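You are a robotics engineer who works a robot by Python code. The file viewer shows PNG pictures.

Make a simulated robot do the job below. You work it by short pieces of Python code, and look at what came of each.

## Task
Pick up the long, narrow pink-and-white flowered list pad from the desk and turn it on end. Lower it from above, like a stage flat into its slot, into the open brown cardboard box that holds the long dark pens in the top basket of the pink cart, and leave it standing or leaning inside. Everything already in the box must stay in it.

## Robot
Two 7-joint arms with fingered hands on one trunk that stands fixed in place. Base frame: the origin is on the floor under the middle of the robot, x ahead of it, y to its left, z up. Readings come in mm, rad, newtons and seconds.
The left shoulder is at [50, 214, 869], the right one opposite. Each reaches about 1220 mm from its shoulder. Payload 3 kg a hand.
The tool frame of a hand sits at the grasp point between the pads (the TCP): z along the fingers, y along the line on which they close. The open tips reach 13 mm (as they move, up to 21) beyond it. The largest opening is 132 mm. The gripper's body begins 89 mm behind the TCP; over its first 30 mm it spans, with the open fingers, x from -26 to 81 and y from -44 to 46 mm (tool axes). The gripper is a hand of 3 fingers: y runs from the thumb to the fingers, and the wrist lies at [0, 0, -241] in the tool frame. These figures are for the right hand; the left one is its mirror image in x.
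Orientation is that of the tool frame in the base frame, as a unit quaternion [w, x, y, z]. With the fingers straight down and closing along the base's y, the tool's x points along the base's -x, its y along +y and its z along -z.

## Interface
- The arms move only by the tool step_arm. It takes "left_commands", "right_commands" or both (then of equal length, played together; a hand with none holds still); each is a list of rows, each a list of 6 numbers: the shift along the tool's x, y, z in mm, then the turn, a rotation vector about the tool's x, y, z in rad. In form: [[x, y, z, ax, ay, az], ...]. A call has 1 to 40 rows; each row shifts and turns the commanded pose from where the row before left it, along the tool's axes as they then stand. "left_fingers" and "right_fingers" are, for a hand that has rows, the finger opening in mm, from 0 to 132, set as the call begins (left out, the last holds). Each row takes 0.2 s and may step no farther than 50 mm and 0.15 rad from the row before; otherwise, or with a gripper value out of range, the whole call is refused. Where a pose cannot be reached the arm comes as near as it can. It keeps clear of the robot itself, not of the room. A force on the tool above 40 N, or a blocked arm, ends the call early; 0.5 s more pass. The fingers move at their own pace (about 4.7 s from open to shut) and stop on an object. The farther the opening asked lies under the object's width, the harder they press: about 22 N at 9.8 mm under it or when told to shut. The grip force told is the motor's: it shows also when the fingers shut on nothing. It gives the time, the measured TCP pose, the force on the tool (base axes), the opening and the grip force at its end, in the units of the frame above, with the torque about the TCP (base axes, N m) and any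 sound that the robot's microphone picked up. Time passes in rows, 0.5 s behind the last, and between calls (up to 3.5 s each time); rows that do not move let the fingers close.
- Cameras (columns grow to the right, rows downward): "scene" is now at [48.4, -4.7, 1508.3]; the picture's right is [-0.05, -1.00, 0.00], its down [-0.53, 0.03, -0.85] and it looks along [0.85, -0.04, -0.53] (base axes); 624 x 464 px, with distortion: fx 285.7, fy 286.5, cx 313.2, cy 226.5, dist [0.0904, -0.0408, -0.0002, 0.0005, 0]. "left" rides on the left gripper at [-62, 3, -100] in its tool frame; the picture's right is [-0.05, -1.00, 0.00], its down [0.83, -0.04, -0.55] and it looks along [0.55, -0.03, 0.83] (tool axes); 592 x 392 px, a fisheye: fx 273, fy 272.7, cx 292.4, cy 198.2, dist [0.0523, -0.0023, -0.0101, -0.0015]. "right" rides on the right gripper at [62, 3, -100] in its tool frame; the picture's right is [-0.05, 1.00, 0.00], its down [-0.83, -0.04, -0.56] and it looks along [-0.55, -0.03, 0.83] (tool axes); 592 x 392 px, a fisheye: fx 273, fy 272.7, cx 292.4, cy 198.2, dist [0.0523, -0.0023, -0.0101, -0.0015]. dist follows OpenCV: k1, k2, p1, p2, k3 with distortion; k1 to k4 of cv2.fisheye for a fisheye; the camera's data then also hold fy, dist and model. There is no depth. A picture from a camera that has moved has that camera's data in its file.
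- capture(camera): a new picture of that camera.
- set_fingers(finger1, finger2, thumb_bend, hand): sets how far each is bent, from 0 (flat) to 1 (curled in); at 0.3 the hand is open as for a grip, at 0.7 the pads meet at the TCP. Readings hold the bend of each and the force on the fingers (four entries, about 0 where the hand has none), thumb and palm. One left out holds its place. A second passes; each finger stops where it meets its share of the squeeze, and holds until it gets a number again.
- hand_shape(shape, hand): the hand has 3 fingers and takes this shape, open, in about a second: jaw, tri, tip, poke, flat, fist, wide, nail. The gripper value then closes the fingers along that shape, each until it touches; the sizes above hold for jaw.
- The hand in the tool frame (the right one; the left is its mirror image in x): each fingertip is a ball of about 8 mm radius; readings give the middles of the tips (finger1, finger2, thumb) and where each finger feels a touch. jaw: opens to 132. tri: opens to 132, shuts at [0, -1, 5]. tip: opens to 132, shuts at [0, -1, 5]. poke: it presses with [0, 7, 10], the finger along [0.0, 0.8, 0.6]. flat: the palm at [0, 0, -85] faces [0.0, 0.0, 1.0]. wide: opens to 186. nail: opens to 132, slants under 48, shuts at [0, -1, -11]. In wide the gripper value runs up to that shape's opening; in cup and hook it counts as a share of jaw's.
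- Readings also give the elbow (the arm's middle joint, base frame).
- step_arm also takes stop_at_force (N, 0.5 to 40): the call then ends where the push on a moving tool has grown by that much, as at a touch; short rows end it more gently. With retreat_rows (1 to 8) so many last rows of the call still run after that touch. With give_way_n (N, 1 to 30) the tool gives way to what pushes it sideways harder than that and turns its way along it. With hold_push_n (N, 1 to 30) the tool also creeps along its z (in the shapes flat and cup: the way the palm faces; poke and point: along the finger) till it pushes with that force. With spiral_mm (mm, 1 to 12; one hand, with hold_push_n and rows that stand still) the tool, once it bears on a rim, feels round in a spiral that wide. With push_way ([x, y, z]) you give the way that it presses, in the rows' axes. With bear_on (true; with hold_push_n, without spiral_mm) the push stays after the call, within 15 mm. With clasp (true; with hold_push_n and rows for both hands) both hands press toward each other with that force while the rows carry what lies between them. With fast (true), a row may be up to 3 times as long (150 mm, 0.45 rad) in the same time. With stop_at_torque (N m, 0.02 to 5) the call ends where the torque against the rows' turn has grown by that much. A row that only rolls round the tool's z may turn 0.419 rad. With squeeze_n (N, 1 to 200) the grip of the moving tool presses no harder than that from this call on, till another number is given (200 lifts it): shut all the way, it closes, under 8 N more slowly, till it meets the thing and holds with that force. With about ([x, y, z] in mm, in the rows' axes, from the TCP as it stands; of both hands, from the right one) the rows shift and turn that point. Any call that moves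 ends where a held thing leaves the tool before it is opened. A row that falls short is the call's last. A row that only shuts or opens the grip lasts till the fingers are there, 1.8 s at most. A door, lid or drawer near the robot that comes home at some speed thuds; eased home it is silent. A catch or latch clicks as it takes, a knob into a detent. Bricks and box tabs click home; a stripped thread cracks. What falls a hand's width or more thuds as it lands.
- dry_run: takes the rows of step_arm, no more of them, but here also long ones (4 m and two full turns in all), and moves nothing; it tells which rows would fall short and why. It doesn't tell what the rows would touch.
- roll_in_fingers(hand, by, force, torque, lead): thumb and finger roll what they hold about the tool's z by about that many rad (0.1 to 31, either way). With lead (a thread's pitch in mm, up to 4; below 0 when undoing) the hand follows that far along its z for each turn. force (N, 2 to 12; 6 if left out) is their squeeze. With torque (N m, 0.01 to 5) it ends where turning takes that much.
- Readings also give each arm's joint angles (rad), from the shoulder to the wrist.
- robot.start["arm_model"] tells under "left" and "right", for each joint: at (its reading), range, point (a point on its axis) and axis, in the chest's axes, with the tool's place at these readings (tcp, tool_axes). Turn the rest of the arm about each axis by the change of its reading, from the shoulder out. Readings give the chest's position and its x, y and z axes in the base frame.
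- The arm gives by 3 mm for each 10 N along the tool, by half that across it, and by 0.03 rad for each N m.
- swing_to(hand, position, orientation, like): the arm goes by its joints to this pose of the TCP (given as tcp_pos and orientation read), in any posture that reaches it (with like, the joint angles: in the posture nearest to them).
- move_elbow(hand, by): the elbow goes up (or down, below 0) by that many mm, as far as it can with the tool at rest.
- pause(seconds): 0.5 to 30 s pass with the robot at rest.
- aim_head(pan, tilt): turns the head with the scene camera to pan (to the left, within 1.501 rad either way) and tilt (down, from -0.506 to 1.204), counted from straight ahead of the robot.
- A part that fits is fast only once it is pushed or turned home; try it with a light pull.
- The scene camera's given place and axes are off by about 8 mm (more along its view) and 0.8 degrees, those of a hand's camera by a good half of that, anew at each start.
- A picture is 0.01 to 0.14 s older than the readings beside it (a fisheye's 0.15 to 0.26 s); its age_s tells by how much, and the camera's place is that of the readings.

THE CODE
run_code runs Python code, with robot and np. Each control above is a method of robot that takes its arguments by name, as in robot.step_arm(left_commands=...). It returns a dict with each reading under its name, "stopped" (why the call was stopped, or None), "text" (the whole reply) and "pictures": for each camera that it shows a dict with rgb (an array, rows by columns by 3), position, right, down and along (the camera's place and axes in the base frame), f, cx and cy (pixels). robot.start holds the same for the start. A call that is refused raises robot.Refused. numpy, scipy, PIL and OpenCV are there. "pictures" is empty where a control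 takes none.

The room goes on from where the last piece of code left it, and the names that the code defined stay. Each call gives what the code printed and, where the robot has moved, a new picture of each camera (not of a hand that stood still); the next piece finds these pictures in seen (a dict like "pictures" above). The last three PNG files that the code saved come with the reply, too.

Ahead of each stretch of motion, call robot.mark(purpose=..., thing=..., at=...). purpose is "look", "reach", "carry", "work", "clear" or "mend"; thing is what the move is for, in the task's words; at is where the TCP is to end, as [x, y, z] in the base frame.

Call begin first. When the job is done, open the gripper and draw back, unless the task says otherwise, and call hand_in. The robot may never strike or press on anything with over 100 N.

Request:
begin()

```text
The code runs in /workdir/runs/start0.
clock: 0.0
left_tcp_pos: [609.6, 160.8, 1024.9]
left_orientation: [0.0, 0.042, 0.999, -0.001]
left_wrist_force: [-0.5, -0.4, -0.1]
left_ft_torque: [0.01, 0.02, -0.04]
left_width: 131.9
left_finger_force: 0.1
left_shape: jaw
left_bend: [0.3, 0.3, 0.3]
left_finger forces: [0.0, 0.0, 0.1, 0.0, 0.0, 0.0]
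left_fingertips: [[-11.6, 73.9, 5.3], [11.8, 74.4, 4.9], [0.0, -74.7, 4.3]]
left_joint angles: [-0.049, 0.15, -0.037, 0.325, 0.066, 0.463, 1.555]
left_elbow: [376.4, 175.2, 1404.4]
right_tcp_pos: [639.0, -391.6, 985.4]
right_orientation: [0.0, 0.042, 0.999, -0.001]
right_wrist_force: [0.0, 0.2, -0.8]
right_ft_torque: [0.02, 0.02, 0.01]
right_width: 131.7
right_finger_force: 0.2
right_shape: jaw
right_bend: [0.3, 0.3, 0.3]
right_finger forces: [0.0, 0.0, 0.0, 0.0, 0.1, 0.0]
right_fingertips: [[11.7, 73.6, 5.4], [-11.8, 73.4, 4.2], [0.3, -75.3, 3.6]]
right_joint angles: [0.138, 0.202, 0.119, 0.281, -0.195, 0.466, -1.728]
right_elbow: [412.1, -335.6, 1362.8]
chest position: [-0.1, -0.6, 953.2]
chest axes: [[1.0, 0.0, 0.0], [0.0, 1.0, 0.0], [0.0, 0.0, 1.0]]
head pan, tilt: [-0.049, 0.555]
at 0 s; pictures: scene, right, left
```

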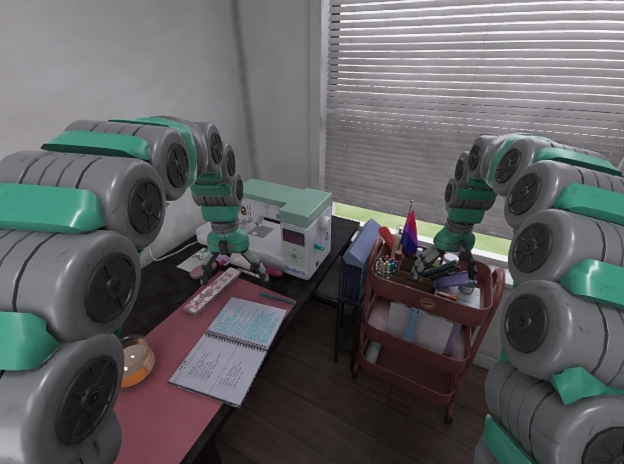

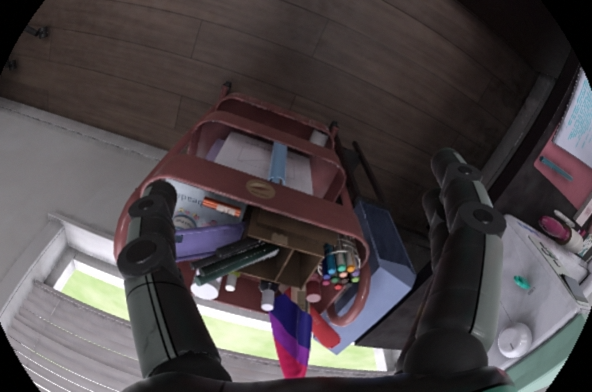

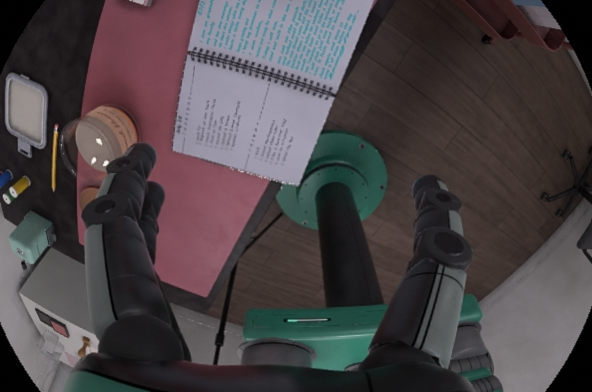

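```python
import cv2, json
from PIL import Image
S=robot.start
print(S.keys())
for k,p in S['pictures'].items():
    print(k,{a:b for a,b in p.items() if a!='rgb'})
print(S['arm_model'])
def crop(p,box,s,name):
    im=Image.fromarray(p['rgb']).crop(box)
    im=im.resize((im.width*s,im.height*s),Image.LANCZOS); im.save(name)
P0=S['pictures']
crop(P0['scene'],(160,220,320,340),7,'a.png')
crop(P0['scene'],(350,190,510,350),6,'b.png')
crop(P0['right'],(150,150,400,350),5,'c.png')
```

```text
dict_keys(['stopped', 'text', 'clock', 'left_tcp_pos', 'left_orientation', 'left_wrist_force', 'left_ft_torque', 'left_width', 'left_finger_force', 'left_shape', 'left_bend', 'left_finger forces', 'left_fingertips', 'left_joint angles', 'left_elbow', 'right_tcp_pos', 'right_orientation', 'right_wrist_force', 'right_ft_torque', 'right_width', 'right_finger_force', 'right_shape', 'right_bend', 'right_finger forces', 'right_fingertips', 'right_joint angles', 'right_elbow', 'chest position', 'chest axes', 'head pan, tilt', 'pictures', 'arm_model'])
scene {'position': array([  48.4,   -4.7, 1508.3]), 'right': array([-0.0484, -0.9988,  0.    ]), 'down': array([-0.5268,  0.0255, -0.8496]), 'along': array([ 0.8486, -0.0411, -0.5274]), 'f': 285.7, 'cx': 313.2, 'cy': 226.5, 'fy': 286.5, 'dist': array([ 0.0904, -0.0408, -0.0002,  0.0005,  0.    ]), 'model': 'radial', 'age_s': 0.034}
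right {'position': array([ 576.9, -382.9, 1086.2]), 'right': array([0.1346, 0.9909, 0.0013]), 'down': array([ 0.824 , -0.1126,  0.5553]), 'along': array([ 0.5504, -0.0737, -0.8316]), 'f': 273.0, 'cx': 292.4, 'cy': 198.2, 'fy': 272.7, 'dist': array([ 0.0523, -0.0023, -0.0101, -0.0015]), 'model': 'fisheye', 'age_s': 0.23}
left {'position': array([ 671.6,  159. , 1122.7]), 'right': array([-0.0325, -0.9995, -0.    ]), 'down': array([-0.8308,  0.027 ,  0.5559]), 'along': array([-0.5556,  0.0181, -0.8312]), 'f': 273.0, 'cx': 292.4, 'cy': 198.2, 'fy': 272.7, 'dist': array([ 0.0523, -0.0023, -0.0101, -0.0015]), 'model': 'fisheye', 'age_s': 0.224}
{'left': {'at': [-0.04835, 0.15027, -0.03665, 0.32533, 0.0672, 0.46286, 1.55544], 'range': [[-2.46091, 2.46091], [-0.41888, 0.64577], [-0.62832, 0.62832], [-0.29671, 0.64577], [-2.86234, 2.86234], [-0.68068, 0.68068], [-3.00197, 3.00197]], 'point': [[50.0, 213.8, -85.0], [83.7, 212.1, 147.3], [149.5, 206.2, 283.6], [376.7, 176.8, 450.4], [451.0, 171.7, 436.7], [609.4, 160.9, 311.6], [609.4, 160.9, 251.6]], 'axis': [[0.0, 0.0, 1.0], [0.1449, 2.9965, 0.0], [-1.7981, 0.087, 0.8713], [0.3203, 3.9784, 0.264], [-0.9812, 0.067, 0.1808], [0.2044, 2.993, 0.0], [-0.0004, 0.0, 1.0]], 'slides': [False, False, False, False, False, False, False], 'tcp': [609.5, 160.9, 70.2], 'tool_axes': [[-0.9965, 0.0835, -0.0004], [0.0835, 0.9965, 0.0], [0.0004, 0.0, -1.0]]}, 'right': {'at': [0.13858, 0.20298, 0.11816, 0.281, -0.19618, 0.46635, -1.72857], 'range': [[-2.46091, 2.46091], [-0.41888, 0.64577], [-0.62832, 0.62832], [-0.29671, 0.64577], [-2.86234, 2.86234], [-0.68068, 0.68068], [-3.00197, 3.00197]], 'point': [[50.0, -213.7, -85.0], [94.7, -220.0, 143.8], [179.0, -240.8, 267.7], [411.2, -335.3, 410.0], [483.7, -353.2, 397.1], [638.5, -391.3, 273.1], [638.5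, -391.3, 213.1]], 'axis': [[0.0, 0.0, -1.0], [0.4143, 2.9713, 0.0], [1.6249, -0.2266, -1.1438], [1.0676, 3.7775, 0.7684], [0.9567, -0.2356, -0.1708], [0.7175, 2.9129, 0.0004], [0.0002, 0.0001, -1.0]], 'slides': [False, False, False, False, False, False, False], 'tcp': [638.5, -391.3, 31.8], 'tool_axes': [[-0.9965, 0.0836, -0.0002], [0.0836, 0.9965, 0.0001], [0.0002, 0.0001, -1.0]]}}
at 0 s; pictures: a.png, b.png, c.png
```

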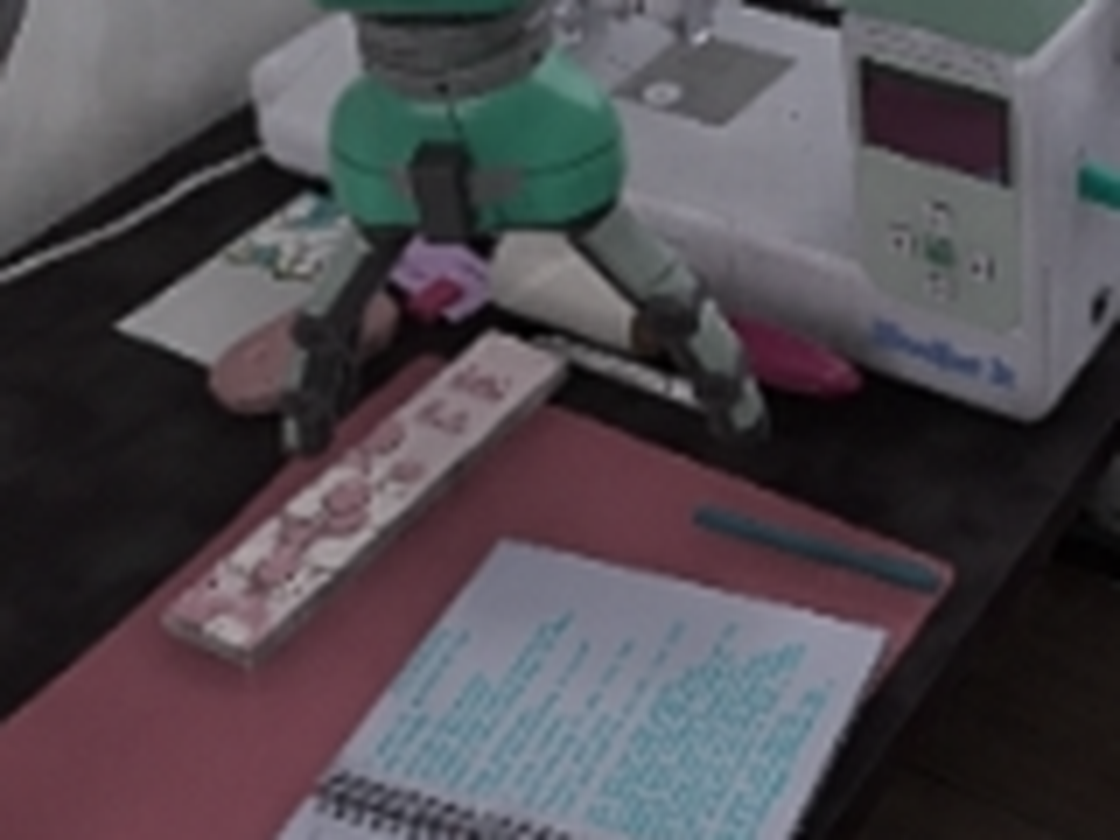

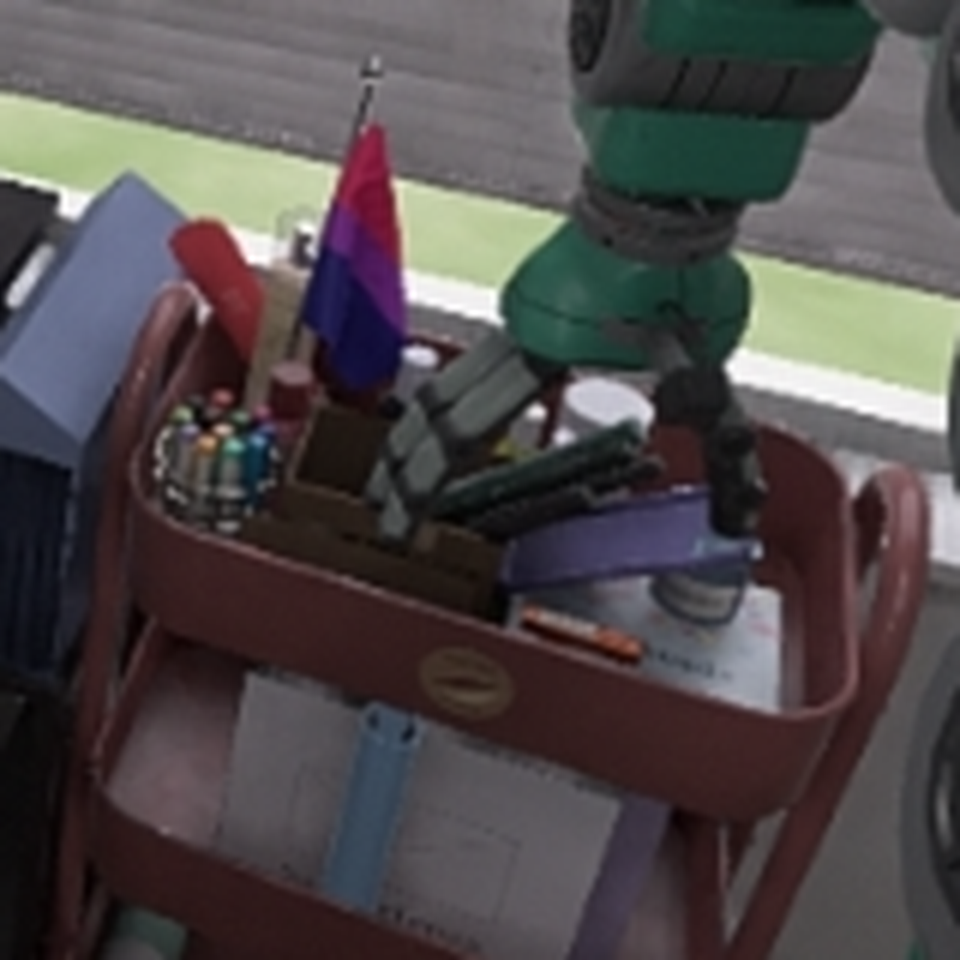

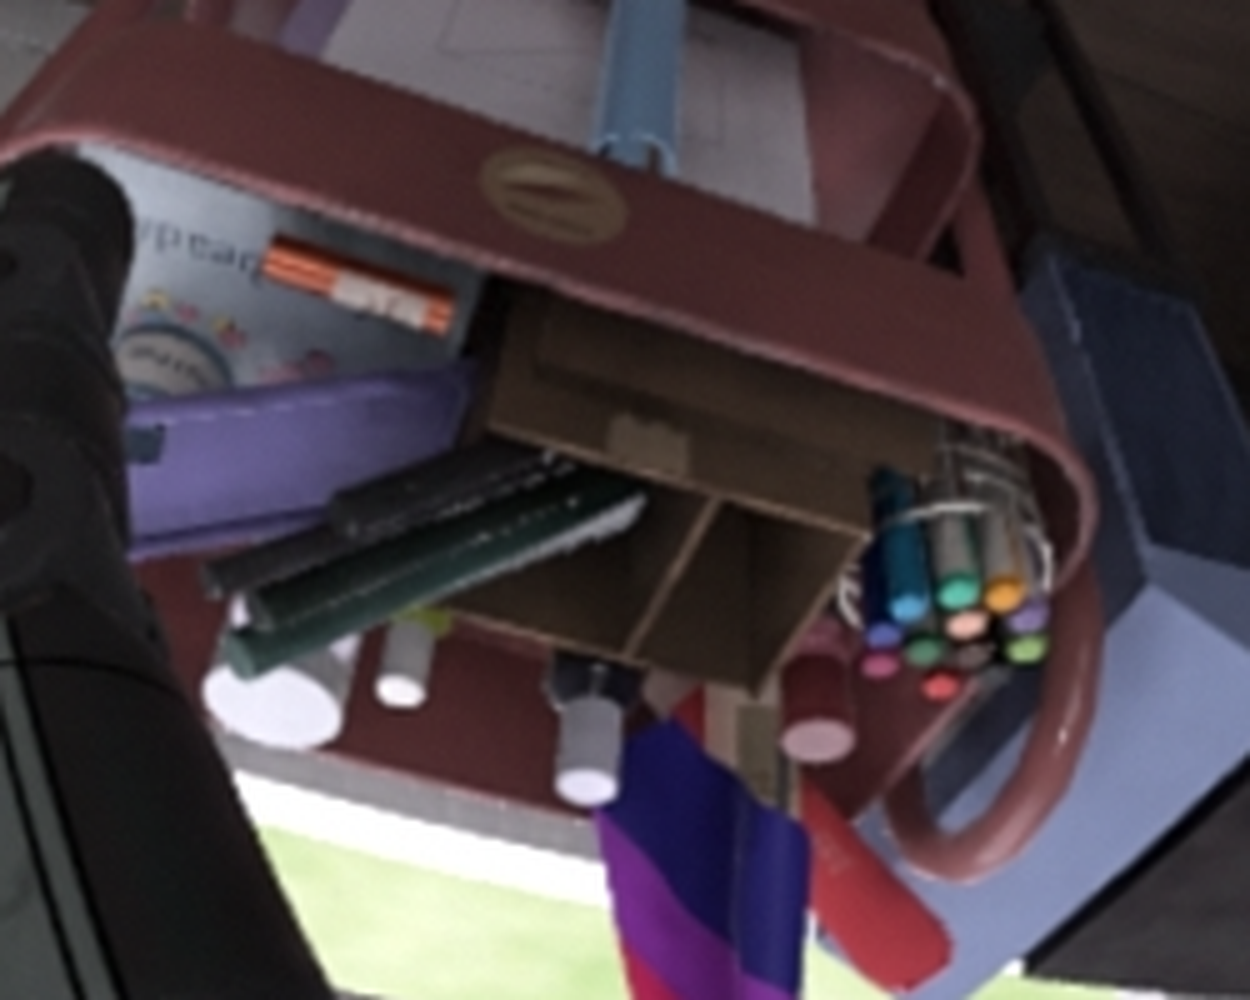

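```python
from scipy.spatial.transform import Rotation as Rot
np.set_printoptions(precision=3,suppress=True)
def avg(cam,n=8):
    ps=[robot.capture(camera=cam)['pictures'][cam] for i in range(n)]
    p=dict(ps[-1]); p['f32']=np.mean([q['rgb'].astype(np.float32) for q in ps],0); p['rgb']=np.clip(p['f32']+.5,0,255).astype(np.uint8); return p
def KK(p): return np.array([[p['f'],0,p['cx']],[0,p['fy'],p['cy']],[0,0,1.]])
def RR(p): return np.stack([p['right'],p['down'],p['along']],1)
def ray(p,uv):
    a=np.array(uv,float).reshape(1,1,2)
    if p['model']=='fisheye': n=cv2.fisheye.undistortPoints(a,KK(p),np.array(p['dist'],float))
    else: n=cv2.undistortPoints(a,KK(p),np.array(p['dist'],float))
    d=RR(p)@np.array([n[0,0,0],n[0,0,1],1.]); return d/np.linalg.norm(d)
def proj(p,X):
    X=np.atleast_2d(np.array(X,float)); c=(X-p['position'])@RR(p)
    if p['model']=='fisheye':
        r=np.hypot(c[:,0],c[:,1]); th=np.arctan2(r,c[:,2]); k=p['dist']
        td=th*(1+k[0]*th**2+k[1]*th**4+k[2]*th**6+k[3]*th**8)
        return np.stack([p['cx']+p['f']*td*c[:,0]/r,p['cy']+p['fy']*td*c[:,1]/r],1)
    return cv2.projectPoints(c.reshape(-1,1,3),np.zeros(3),np.zeros(3),KK(p),np.array(p['dist'],float))[0].reshape(-1,2)
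def onz(p,uv,z):
    d=ray(p,uv); return p['position']+d*(z-p['position'][2])/d[2]
def tri(*obs):
    A=np.zeros((3,3));b=np.zeros(3)
    for p,uv in obs:
        d=ray(p,uv);M=np.eye(3)-np.outer(d,d);A+=M;b+=M@p['position']
    X=np.linalg.solve(A,b)
    return X,[round(float(np.linalg.norm(np.cross(X-p['position'],ray(p,uv)))),1) for p,uv in obs]
def zoom(p,box,s,name,g=1.0,grid=10,pts=None,lines=None):
    a=p.get('f32',p['rgb'].astype(np.float32))[box[1]:box[3],box[0]:box[2]]
    a=cv2.resize(a,None,fx=s,fy=s,interpolation=cv2.INTER_CUBIC)
    a=(np.clip(a/255,0,1)**g*255).astype(np.uint8).copy()
    T=lambda u,v:(int(round((u-box[0]+.5)*s)),int(round((v-box[1]+.5)*s)))
    if grid:
        for u in range(-(-box[0]//grid)*grid,box[2],grid):
            x=T(u,0)[0];cv2.line(a,(x,0),(x,8),(255,255,0));cv2.putText(a,str(u),(x-12,22),0,.4,(255,255,0))
            for v in range(-(-box[1]//grid)*grid,box[3],grid): cv2.circle(a,T(u,v),1,(255,255,0),-1)
        for v in range(-(-box[1]//grid)*grid,box[3],grid):
            y=T(0,v)[1];cv2.putText(a,str(v),(2,y+4),0,.4,(255,255,0))
    if pts is not None:
        for q in proj(p,pts): cv2.circle(a,T(*q),4,(0,255,0),1)
    if lines is not None:
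        for A,B in lines:
            q=proj(p,np.linspace(A,B,12))
            for i in range(11): cv2.line(a,T(*q[i]),T(*q[i+1]),(0,255,0),1,cv2.LINE_AA)
    Image.fromarray(a).save(name)
sc0=avg('scene');r0=avg('right');l0=avg('left')
zoom(sc0,(160,250,310,420),7,'a.png',.8)
zoom(l0,(100,0,400,200),4,'b.png',.8,20)
zoom(r0,(180,190,350,320),8,'c.png',.55)
```

```text
at 0 s; pictures: a.png, b.png, c.png
```

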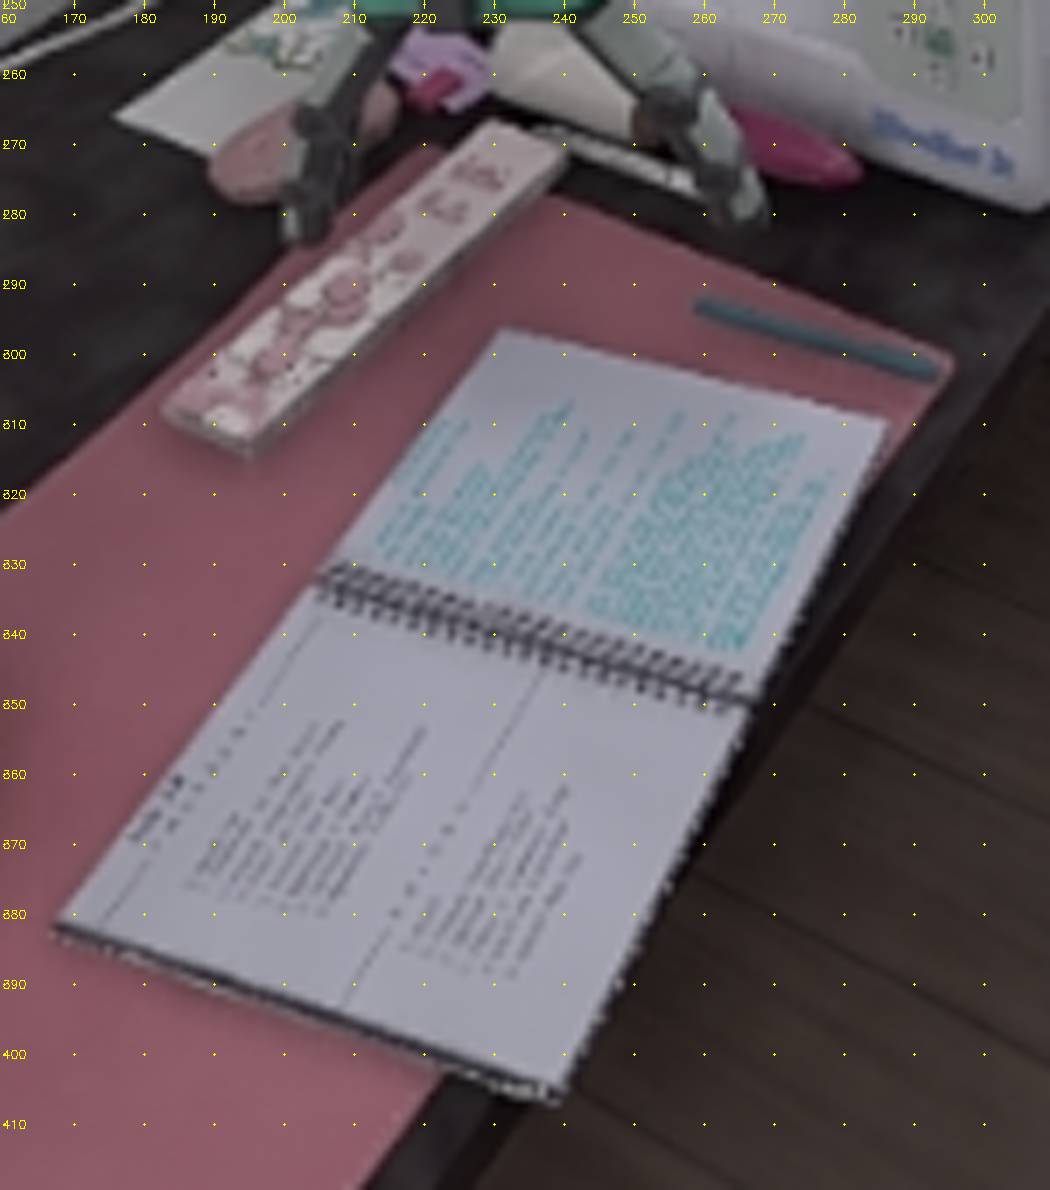

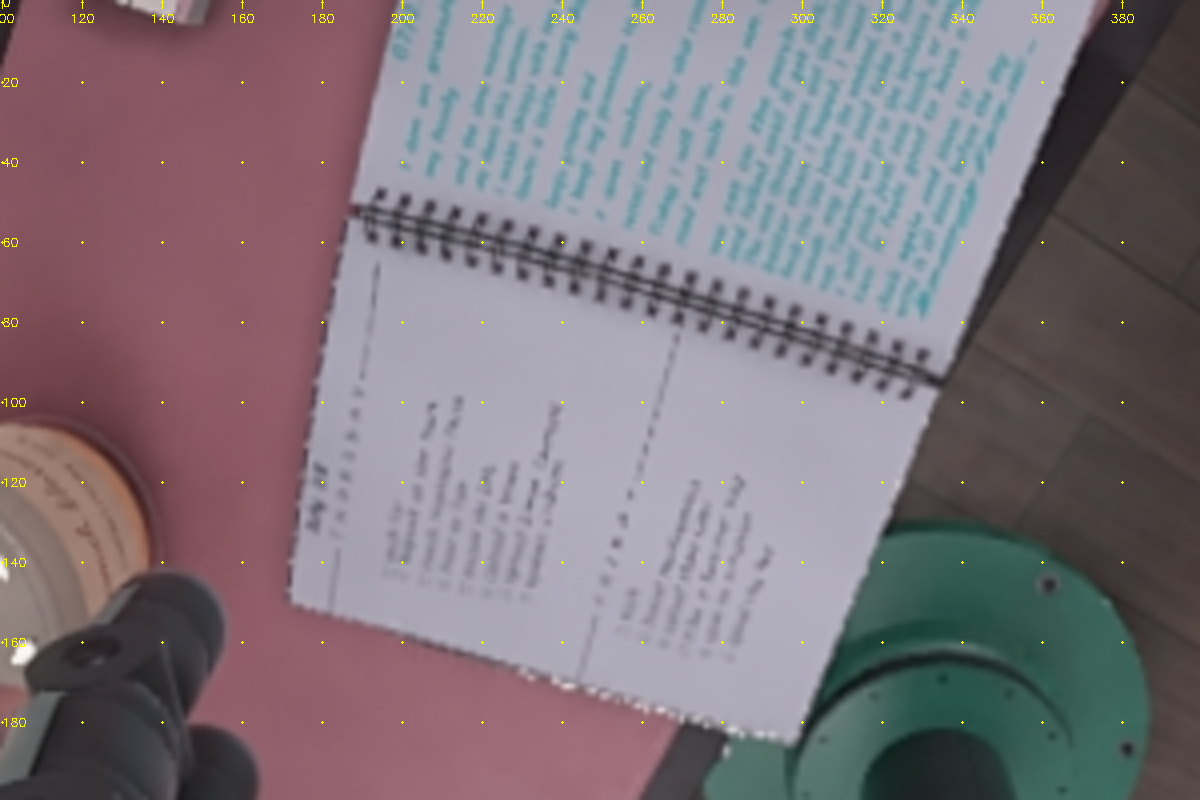

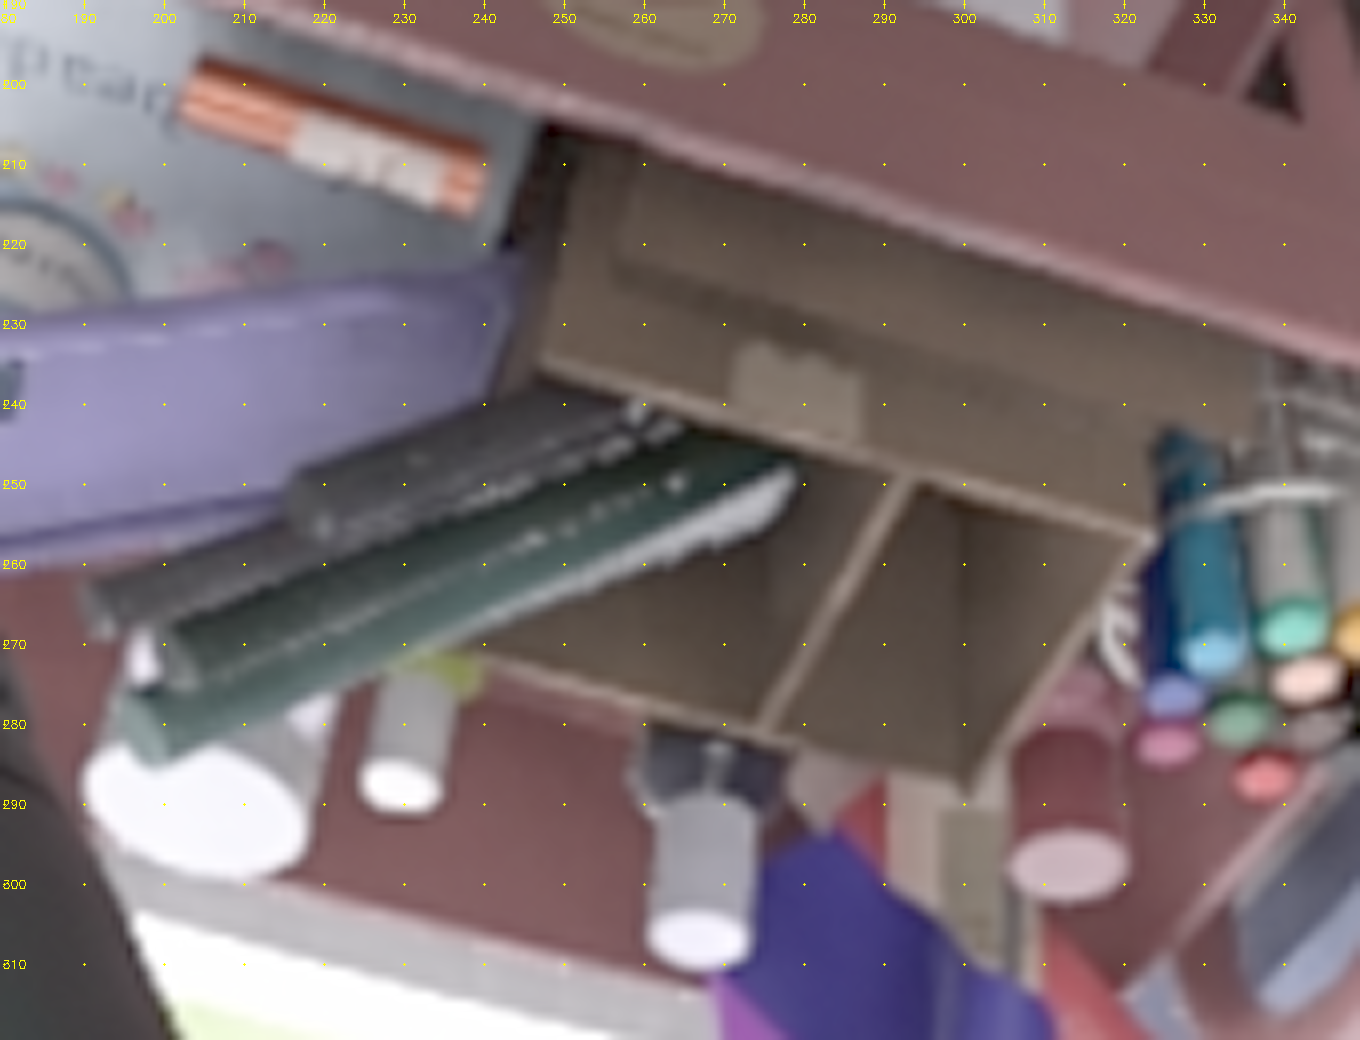

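```python
for n,a,b in [('nb NL',(167.5,380.3),(172,150)),('nb NR',(239.5,404.3),(298,185.5)),('spineL',(204.5,332.3),(187.5,52)),('spineR',(267.5,349.7),(335.5,95)),('pad NR top',(194.7,312.5),(143.5,4.5)),('line',(208.3,393.3),(244.3,169.5))]:
    print(n,tri((sc0,a),(l0,b)))
zoom(sc0,(365,190,485,320),9,'a.png',.55)
zoom(r0,(100,140,420,392),4,'b.png',.6,20)
zoom(r0,(480,60,592,300),5,'c.png',.7,20)
```

```text
nb NL (array([517.748, 356.348, 748.206]), [3.3, 3.3])
nb NR (array([445.675, 158.355, 748.966]), [1.0, 1.0])
spineL (array([661.341, 301.592, 750.693]), [2.5, 2.5])
spineR (array([589.784, 103.398, 750.387]), [0.4, 0.4])
pad NR top (array([738.157, 354.24 , 755.284]), [1.9, 1.9])
line (array([477.317, 241.924, 748.414]), [1.6, 1.6])
at 0 s; pictures: a.png, b.png, c.png
```

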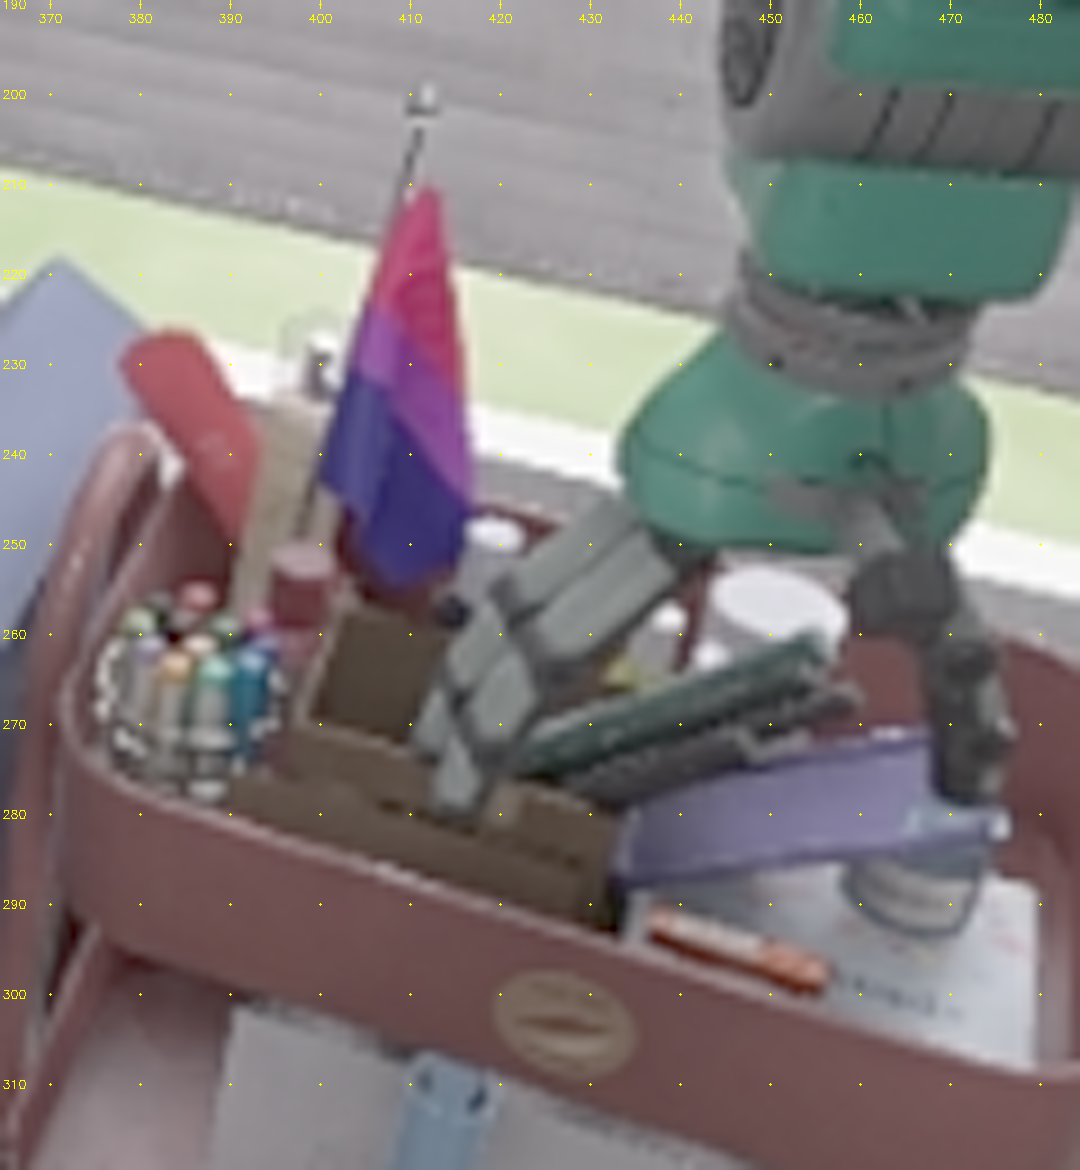

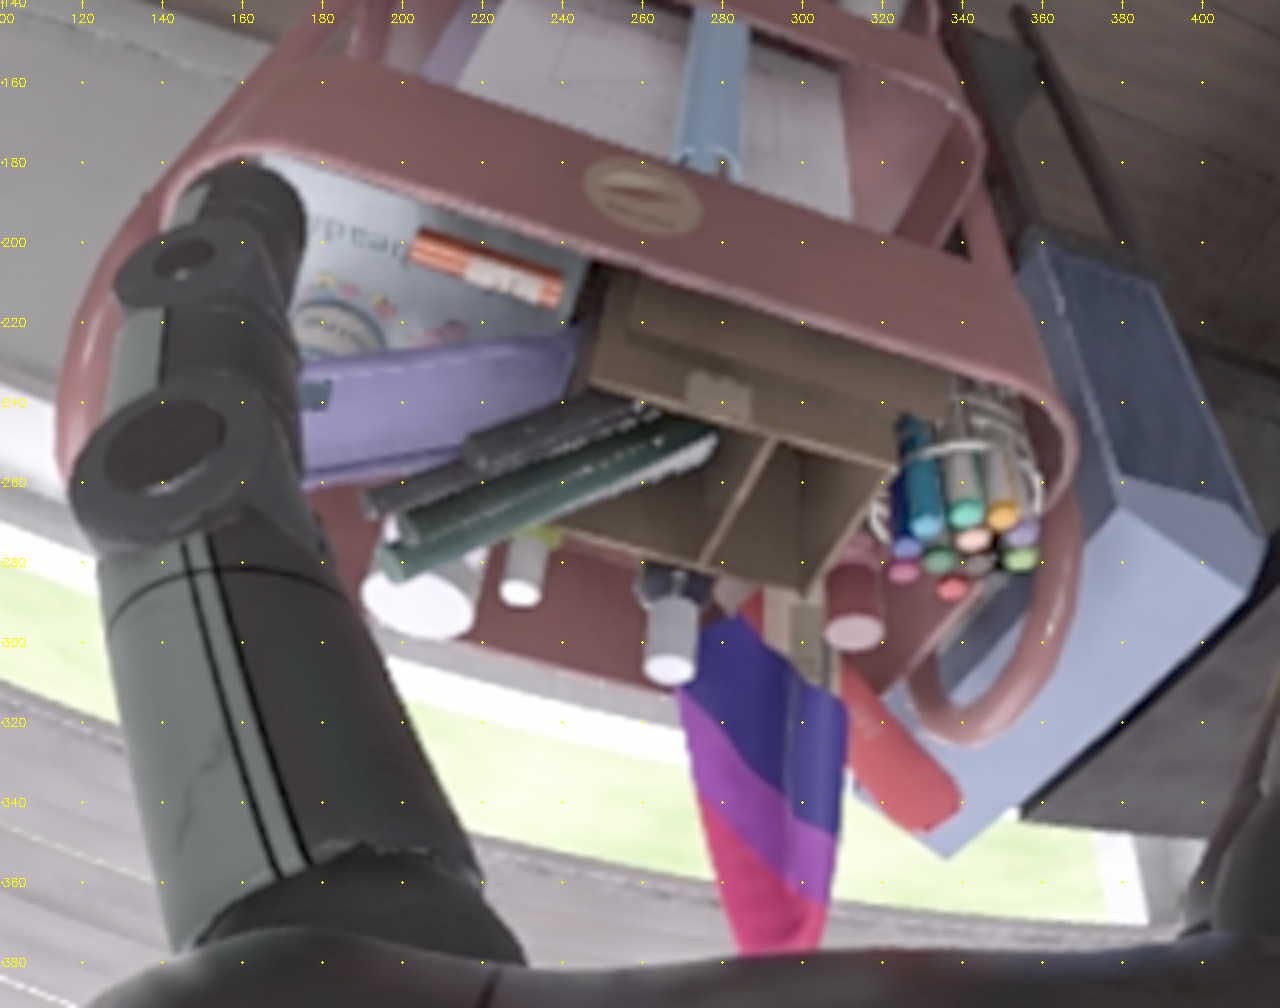

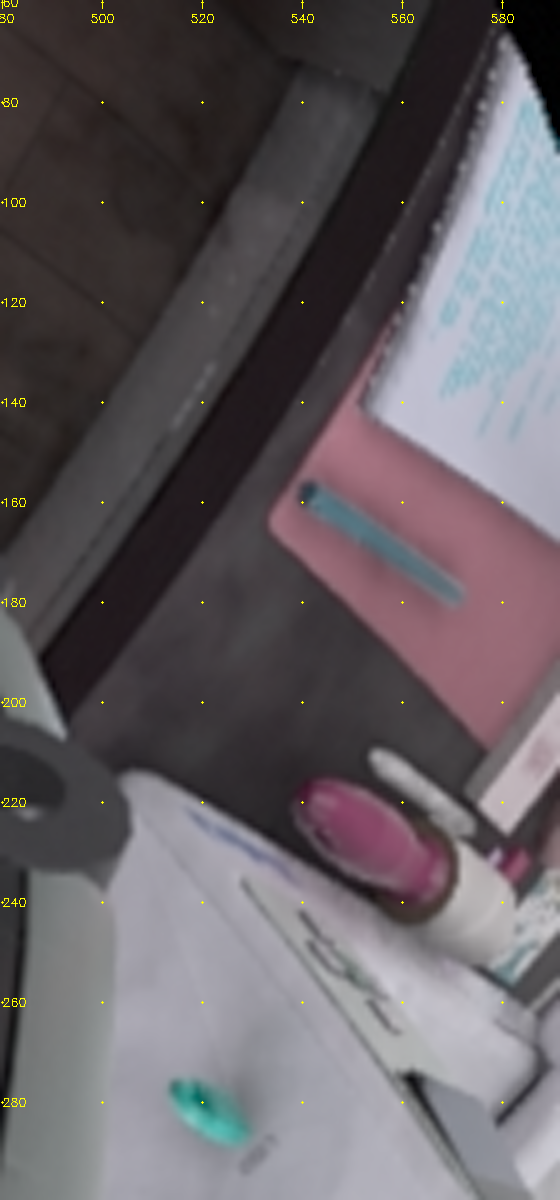

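```python
pairsL=[('nb NL',(167.5,380.3),(172,150)),('nb NR',(239.5,404.3),(298,185.5)),('spineL',(204.5,332.3),(187.5,52)),('spineR',(267.5,349.7),(335.5,95)),('pad NR top',(194.7,312.5),(143.5,4.5)),('line',(208.3,393.3),(244.3,169.5))]
pairsR=[('box NL',(397.8,269.5),(323,257)),('box FL',(402.5,257),(300.8,288.5)),('box NR',(433,279.5),(247,235)),('logo',(427,303.3),(260,188.3)),('pinkcap',(398.2,252),(313,297.6)),('greycap',(419.2,249.2),(266.8,307)),('whitebig',(451,257),(204,290.5)),('smallcap',(438.8,258),(229.6,287.8)),('redmark',(386.5,255.8),(337.7,286.6)),('bluemark',(392.6,263),(331,271)),('mint',(388.5,264),(341,268.5)),('orange',(384,263.5),(350,268.3)),('greenpen',(455.3,261.5),(197,280.5)),('darkpen',(459,267),(191.5,266)),('shortpen',(447.5,272.7),(218,253)),('orangeL',(436.8,292),(239.3,212.3)),('orangeR',(456,298),(203.5,201)),('bluebox',(371,218),(336,354)),('nbFR',(286,309.5),(553,142.5)),('matcorner',(296,300.5),(533,164.5)),('pad FR top',(240.3,270.3),(575.5,219.5)),('pad FL top',(229.3,266.3),(581.3,226.5)),('tealL',(258.7,293),(572,180)),('tealR',(293.5,302.8),(540.5,158))]
for n,a,b in pairsR: print(n,tri((sc0,a),(r0,b)))
from scipy.optimize import least_squares
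def adj(p,x):
    q=dict(p);R0=RR(p);R=R0@Rot.from_rotvec(x[3:]).as_matrix();q['position']=p['position']+R0@x[:3];q['right'],q['down'],q['along']=R.T;return q
def res(x):
    s,l,r=adj(sc0,x[:6]),adj(l0,x[6:12]),adj(r0,x[12:]);o=[]
    zs=[]
    for prs,c in((pairsL,l),(pairsR,r)):
        for n,a,b in prs:
            d1,d2=ray(s,a),ray(c,b);nn=np.cross(d1,d2);nn/=np.linalg.norm(nn)
            o.append((s['position']-c['position'])@nn/2.)
            if n[:2] in('nb','sp','li'): zs.append(tri((s,a),(c,b))[0][2])
    o+=list((np.array(zs)-np.mean(zs))/2)
    sg=np.r_[5,5,8,[.009]*3,3,3,4,[.005]*3,3,3,4,[.005]*3]
    return np.r_[o,x/sg]
sol=least_squares(res,np.zeros(18),x_scale=np.tile([1,1,1,.002,.002,.002],3),diff_step=None);cal=sol.x;print(cal,sol.fun)
scA,lA,rA=adj(sc0,cal[:6]),adj(l0,cal[6:12]),adj(r0,cal[12:])
for n,a,b in pairsL: print(n,tri((scA,a),(lA,b)))
for n,a,b in pairsR: print(n,tri((scA,a),(rA,b)))
zoom(sc0,(175,260,250,322),14,'a.png',.7,5)
```

```text
box NL (array([ 902.982, -376.85 ,  772.707]), [2.5, 2.5])
box FL (array([ 984.301, -422.219,  769.867]), [3.0, 3.0])
box NR (array([ 845.613, -491.218,  767.599]), [1.1, 1.1])
logo (array([ 818.595, -475.38 ,  673.921]), [2.7, 2.7])
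pinkcap (array([ 984.597, -400.765,  794.477]), [1.6, 1.6])
greycap (array([ 979.488, -482.355,  810.44 ]), [2.0, 2.0])
whitebig (array([ 884.238, -558.358,  842.007]), [1.6, 1.6])
smallcap (array([ 907.424, -528.137,  820.011]), [1.6, 1.6])
redmark (array([ 983.498, -354.498,  776.77 ]), [1.3, 1.3])
bluemark (array([ 934.742, -365.271,  778.535]), [1.7, 1.7])
mint (array([ 931.548, -348.06 ,  777.409]), [2.3, 2.3])
orange (array([ 937.644, -332.103,  774.818]), [1.8, 1.8])
greenpen (array([ 862.119, -563.099,  839.427]), [2.5, 2.5])
darkpen (array([ 848.228, -572.438,  823.778]), [2.5, 2.5])
shortpen (array([ 837.486, -529.518,  809.01 ]), [3.4, 3.4])
orangeL (array([ 838.556, -512.613,  711.942]), [3.0, 3.0])
orangeR (array([ 813.812, -574.814,  702.726]), [3.2, 3.2])
bluebox (array([1306.307, -362.558,  768.544]), [0.2, 0.2])
nbFR (array([743.435,  55.802, 747.618]), [2.5, 2.5])
matcorner (array([788.33 ,  21.866, 741.712]), [2.6, 2.6])
pad FR top (array([944.064, 242.677, 757.028]), [1.2, 1.2])
pad FL top (array([973.675, 291.366, 757.081]), [2.7, 2.7])
tealL (array([826.876, 157.958, 750.226]), [4.6, 4.6])
tealR (array([772.398,  30.474, 747.863]), [2.8, 2.8])
[ 0.463 -0.576  6.176 -0.001 -0.001 -0.002 -0.528 -0.782 -3.891  0.001
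 -0.001 -0.001 -0.625 -2.826 -0.998 -0.    -0.001 -0.003] [ 0.999 -0.445  0.526 -0.4   -0.422 -0.214 -0.29  -1.201  1.662  0.125
 -0.018 -0.803 -0.013  0.214  0.519  0.361 -0.236  0.285 -0.068  0.23
 -0.648 -0.184 -0.586  0.9    0.21   0.058  1.194 -0.297 -2.028 -0.114
 -0.198  0.254  0.062  0.215 -0.116 -0.217  0.093 -0.115  0.772 -0.076
 -0.093 -0.247 -0.176 -0.261 -0.973  0.247 -0.229 -0.274 -0.208 -0.942
 -0.25  -0.036 -0.229 -0.684]
nb NL (array([520.263, 356.072, 748.56 ]), [1.0, 1.0])
nb NR (array([448.146, 157.906, 749.466]), [0.4, 0.4])
spineL (array([664.55 , 302.262, 749.081]), [0.5, 0.5])
spineR (array([592.573, 103.071, 749.386]), [0.4, 0.4])
pad NR top (array([741.995, 355.49 , 753.207]), [0.4, 0.4])
line (array([479.775, 241.58 , 748.725]), [0.2, 0.2])
box NL (array([ 906.042, -376.852,  769.144]), [0.3, 0.3])
box FL (array([ 991.952, -423.46 ,  763.24 ]), [1.2, 1.2])
box NR (array([ 845.973, -490.783,  766.975]), [1.7, 1.7])
logo (array([ 815.485, -473.502,  677.97 ]), [0.1, 0.1])
pinkcap (array([ 991.635, -401.505,  788.547]), [0.0, 0.0])
greycap (array([ 994.366, -486.968,  799.378]), [0.8, 0.8])
whitebig (array([ 936.483, -589.467,  800.535]), [0.0, 0.0])
smallcap (array([ 930.264, -539.124,  801.523]), [0.2, 0.2])
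redmark (array([ 987.845, -354.352,  772.499]), [0.5, 0.5])
bluemark (array([ 938.46 , -365.217,  774.56 ]), [0.4, 0.4])
mint (array([ 934.627, -347.804,  773.888]), [0.2, 0.2])
orange (array([ 940.288, -331.701,  771.608]), [0.3, 0.3])
greenpen (array([ 898.977, -586.291,  808.499]), [0.1, 0.1])
darkpen (array([ 837.963, -564.291,  833.127]), [0.2, 0.2])
shortpen (array([ 839.263, -529.801,  807.2  ]), [0.6, 0.6])
orangeL (array([ 835.305, -510.244,  715.771]), [0.2, 0.2])
orangeR (array([ 805.224, -567.564,  714.195]), [0.6, 0.6])
bluebox (array([1313.022, -362.076,  763.994]), [0.9, 0.9])
nbFR (array([740.811,  54.17 , 748.524]), [0.2, 0.2])
matcorner (array([785.743,  20.688, 742.414]), [0.1, 0.1])
pad FR top (array([940.117, 240.576, 757.224]), [1.2, 1.2])
pad FL top (array([969.431, 289.003, 757.197]), [0.3, 0.3])
tealL (array([823.657, 156.014, 750.772]), [2.0, 2.0])
tealR (array([769.806,  29.182, 748.614]), [0.1, 0.1])
at 0 s; pictures: a.png
```

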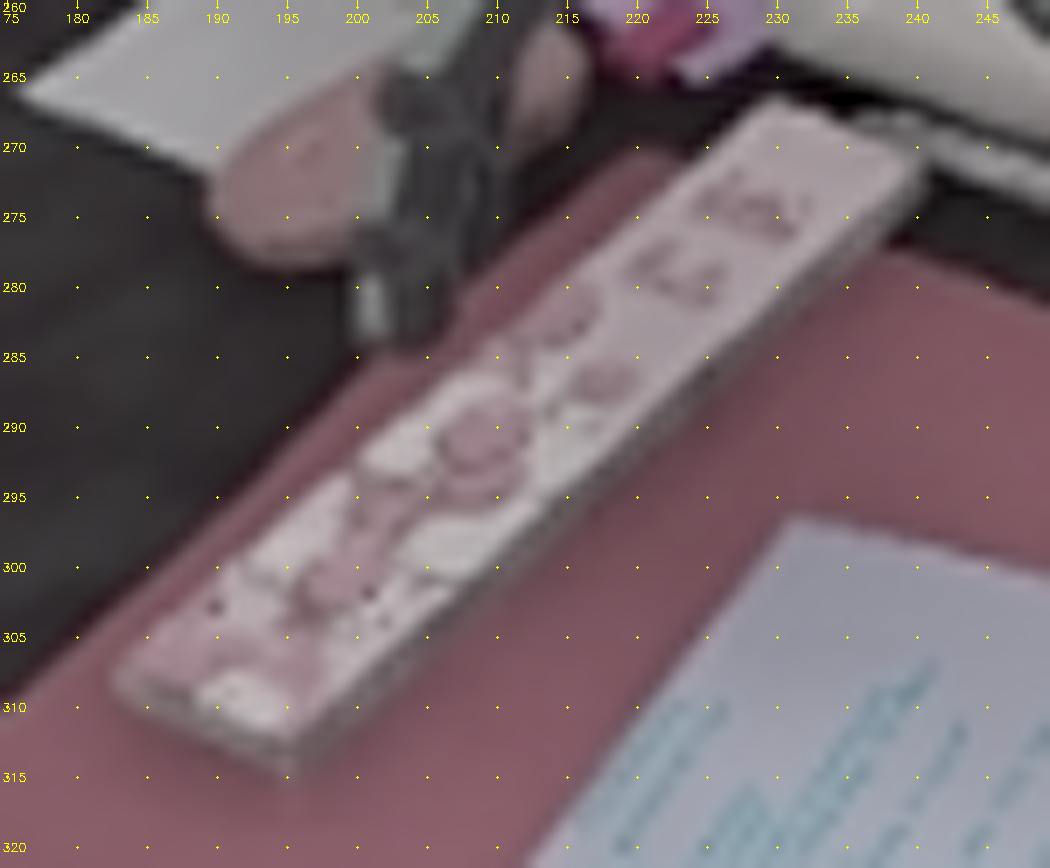

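```python
padc=[onz(scA,uv,755) for uv in [(182.7,308),(195,312.3),(240.3,270.4),(229.4,266.2)]]
print(np.array(padc),[np.linalg.norm(padc[i]-padc[(i+1)%4]) for i in range(4)])
pN=(padc[0]+padc[1])/2;pF=(padc[2]+padc[3])/2;u=(pF-pN)/np.linalg.norm(pF-pN);print(pN,pF,u,np.degrees(np.arctan2(u[1],u[0])))
Z=np.array([0,0,1.])
def q2R(q): return Rot.from_quat([q[1],q[2],q[3],q[0]]).as_matrix()
def R2q(R): q=Rot.from_matrix(R).as_quat(); return [q[3],q[0],q[1],q[2]]
def pose(s,h): return np.array(s[h+'_tcp_pos'],float),q2R(s[h+'_orientation'])
def row(A,B): return list(A[1].T@(B[0]-A[0]))+list(Rot.from_matrix(A[1].T@B[1]).as_rotvec())
def frame(z,y):
    z=np.array(z,float);z/=np.linalg.norm(z);y=np.array(y,float);y=y-z*(y@z);y/=np.linalg.norm(y);return np.stack([np.cross(y,z),y,z],1)
def hd(deg): return np.array([np.cos(np.radians(deg)),np.sin(np.radians(deg)),0])
w=np.cross(Z,u)
L0=pose(S,'left');R0=pose(S,'right')
for d in (30,70,115,200):
  for t in (0,15,30):
    P=pN+u*d;R=frame(u*np.sin(np.radians(t))-Z*np.cos(np.radians(t)),w)
    r=robot.dry_run(left_commands=[row(L0,(P,R))]);print('L',d,t,r['text'])
print(r.keys())
```

```text
[[762.235 399.738 755.   ]
 [740.936 353.448 755.   ]
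 [944.004 241.544 755.   ]
 [972.256 289.503 755.   ]] [np.float64(50.95492046525525), np.float64(231.8599406829343), np.float64(55.66154103157337), np.float64(237.19224279530906)]
[751.586 376.593 755.   ] [958.13  265.524 755.   ] [ 0.881 -0.474  0.   ] -28.269203473460607
L 30 0 every row is in reach
left fingertips at the last pose, as now bent (base frame): [[824.0, 423.0, 750.0], [802.0, 434.0, 750.0], [742.0, 297.0, 750.0]]
L 30 15 every row is in reach
left fingertips at the last pose, as now bent (base frame): [[824.0, 422.0, 753.0], [804.0, 433.0, 747.0], [743.0, 296.0, 751.0]]
L 30 30 every row is in reach
left fingertips at the last pose, as now bent (base frame): [[824.0, 422.0, 756.0], [806.0, 432.0, 744.0], [744.0, 296.0, 751.0]]
L 70 0 every row is in reach
left fingertips at the last pose, as now bent (base frame): [[859.0, 404.0, 750.0], [838.0, 415.0, 750.0], [778.0, 278.0, 750.0]]
L 70 15 every row is in reach
left fingertips at the last pose, as now bent (base frame): [[860.0, 403.0, 753.0], [839.0, 414.0, 747.0], [779.0, 278.0, 751.0]]
L 70 30 every row is in reach
left fingertips at the last pose, as now bent (base frame): [[860.0, 403.0, 756.0], [841.0, 413.0, 744.0], [779.0, 277.0, 751.0]]
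L 115 0 every row is in reach
left fingertips at the last pose, as now bent (base frame): [[898.0, 382.0, 750.0], [877.0, 394.0, 750.0], [817.0, 257.0, 750.0]]
L 115 15 every row is in reach
left fingertips at the last pose, as now bent (base frame): [[899.0, 382.0, 753.0], [879.0, 393.0, 747.0], [818.0, 256.0, 750.0]]
L 115 30 every row is in reach
left fingertips at the last pose, as now bent (base frame): [[899.0, 382.0, 756.0], [881.0, 392.0, 744.0], [819.0, 256.0, 751.0]]
L 200 0 left hand would fall short: row 1 (row 1: the arm can't take that pose from this posture; short by 101.0 mm and 0.087 rad; no clear posture reaches the last pose from here; it does with the tool turned by [0.07, -0.244, 0.0] rad about the base axes)
left fingertips at the last pose, as now bent (base frame): [[973.0, 342.0, 750.0], [952.0, 354.0, 750.0], [892.0, 217.0, 750.0]]
L 200 15 left hand would fall short: row 1 (row 1: the arm can't take that pose from this posture; short by 8.0 mm and 0.0 rad; no clear posture reaches the last pose from here; it does with the tool turned by [0.227, -0.122, 0.07] rad about the base axes)
left fingertips at the last pose, as now bent (base frame): [[974.0, 342.0, 753.0], [954.0, 353.0, 747.0], [893.0, 216.0, 750.0]]
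L 200 30 every row is in reach
left fingertips at the last pose, as now bent (base frame): [[974.0, 342.0, 756.0], [956.0, 352.0, 744.0], [894.0, 216.0, 751.0]]
dict_keys(['stopped', 'text', 'every row is in reach', 'left fingertips at the last pose, as now bent (base frame)', 'pictures'])
at 0 s; pictures: scene
```

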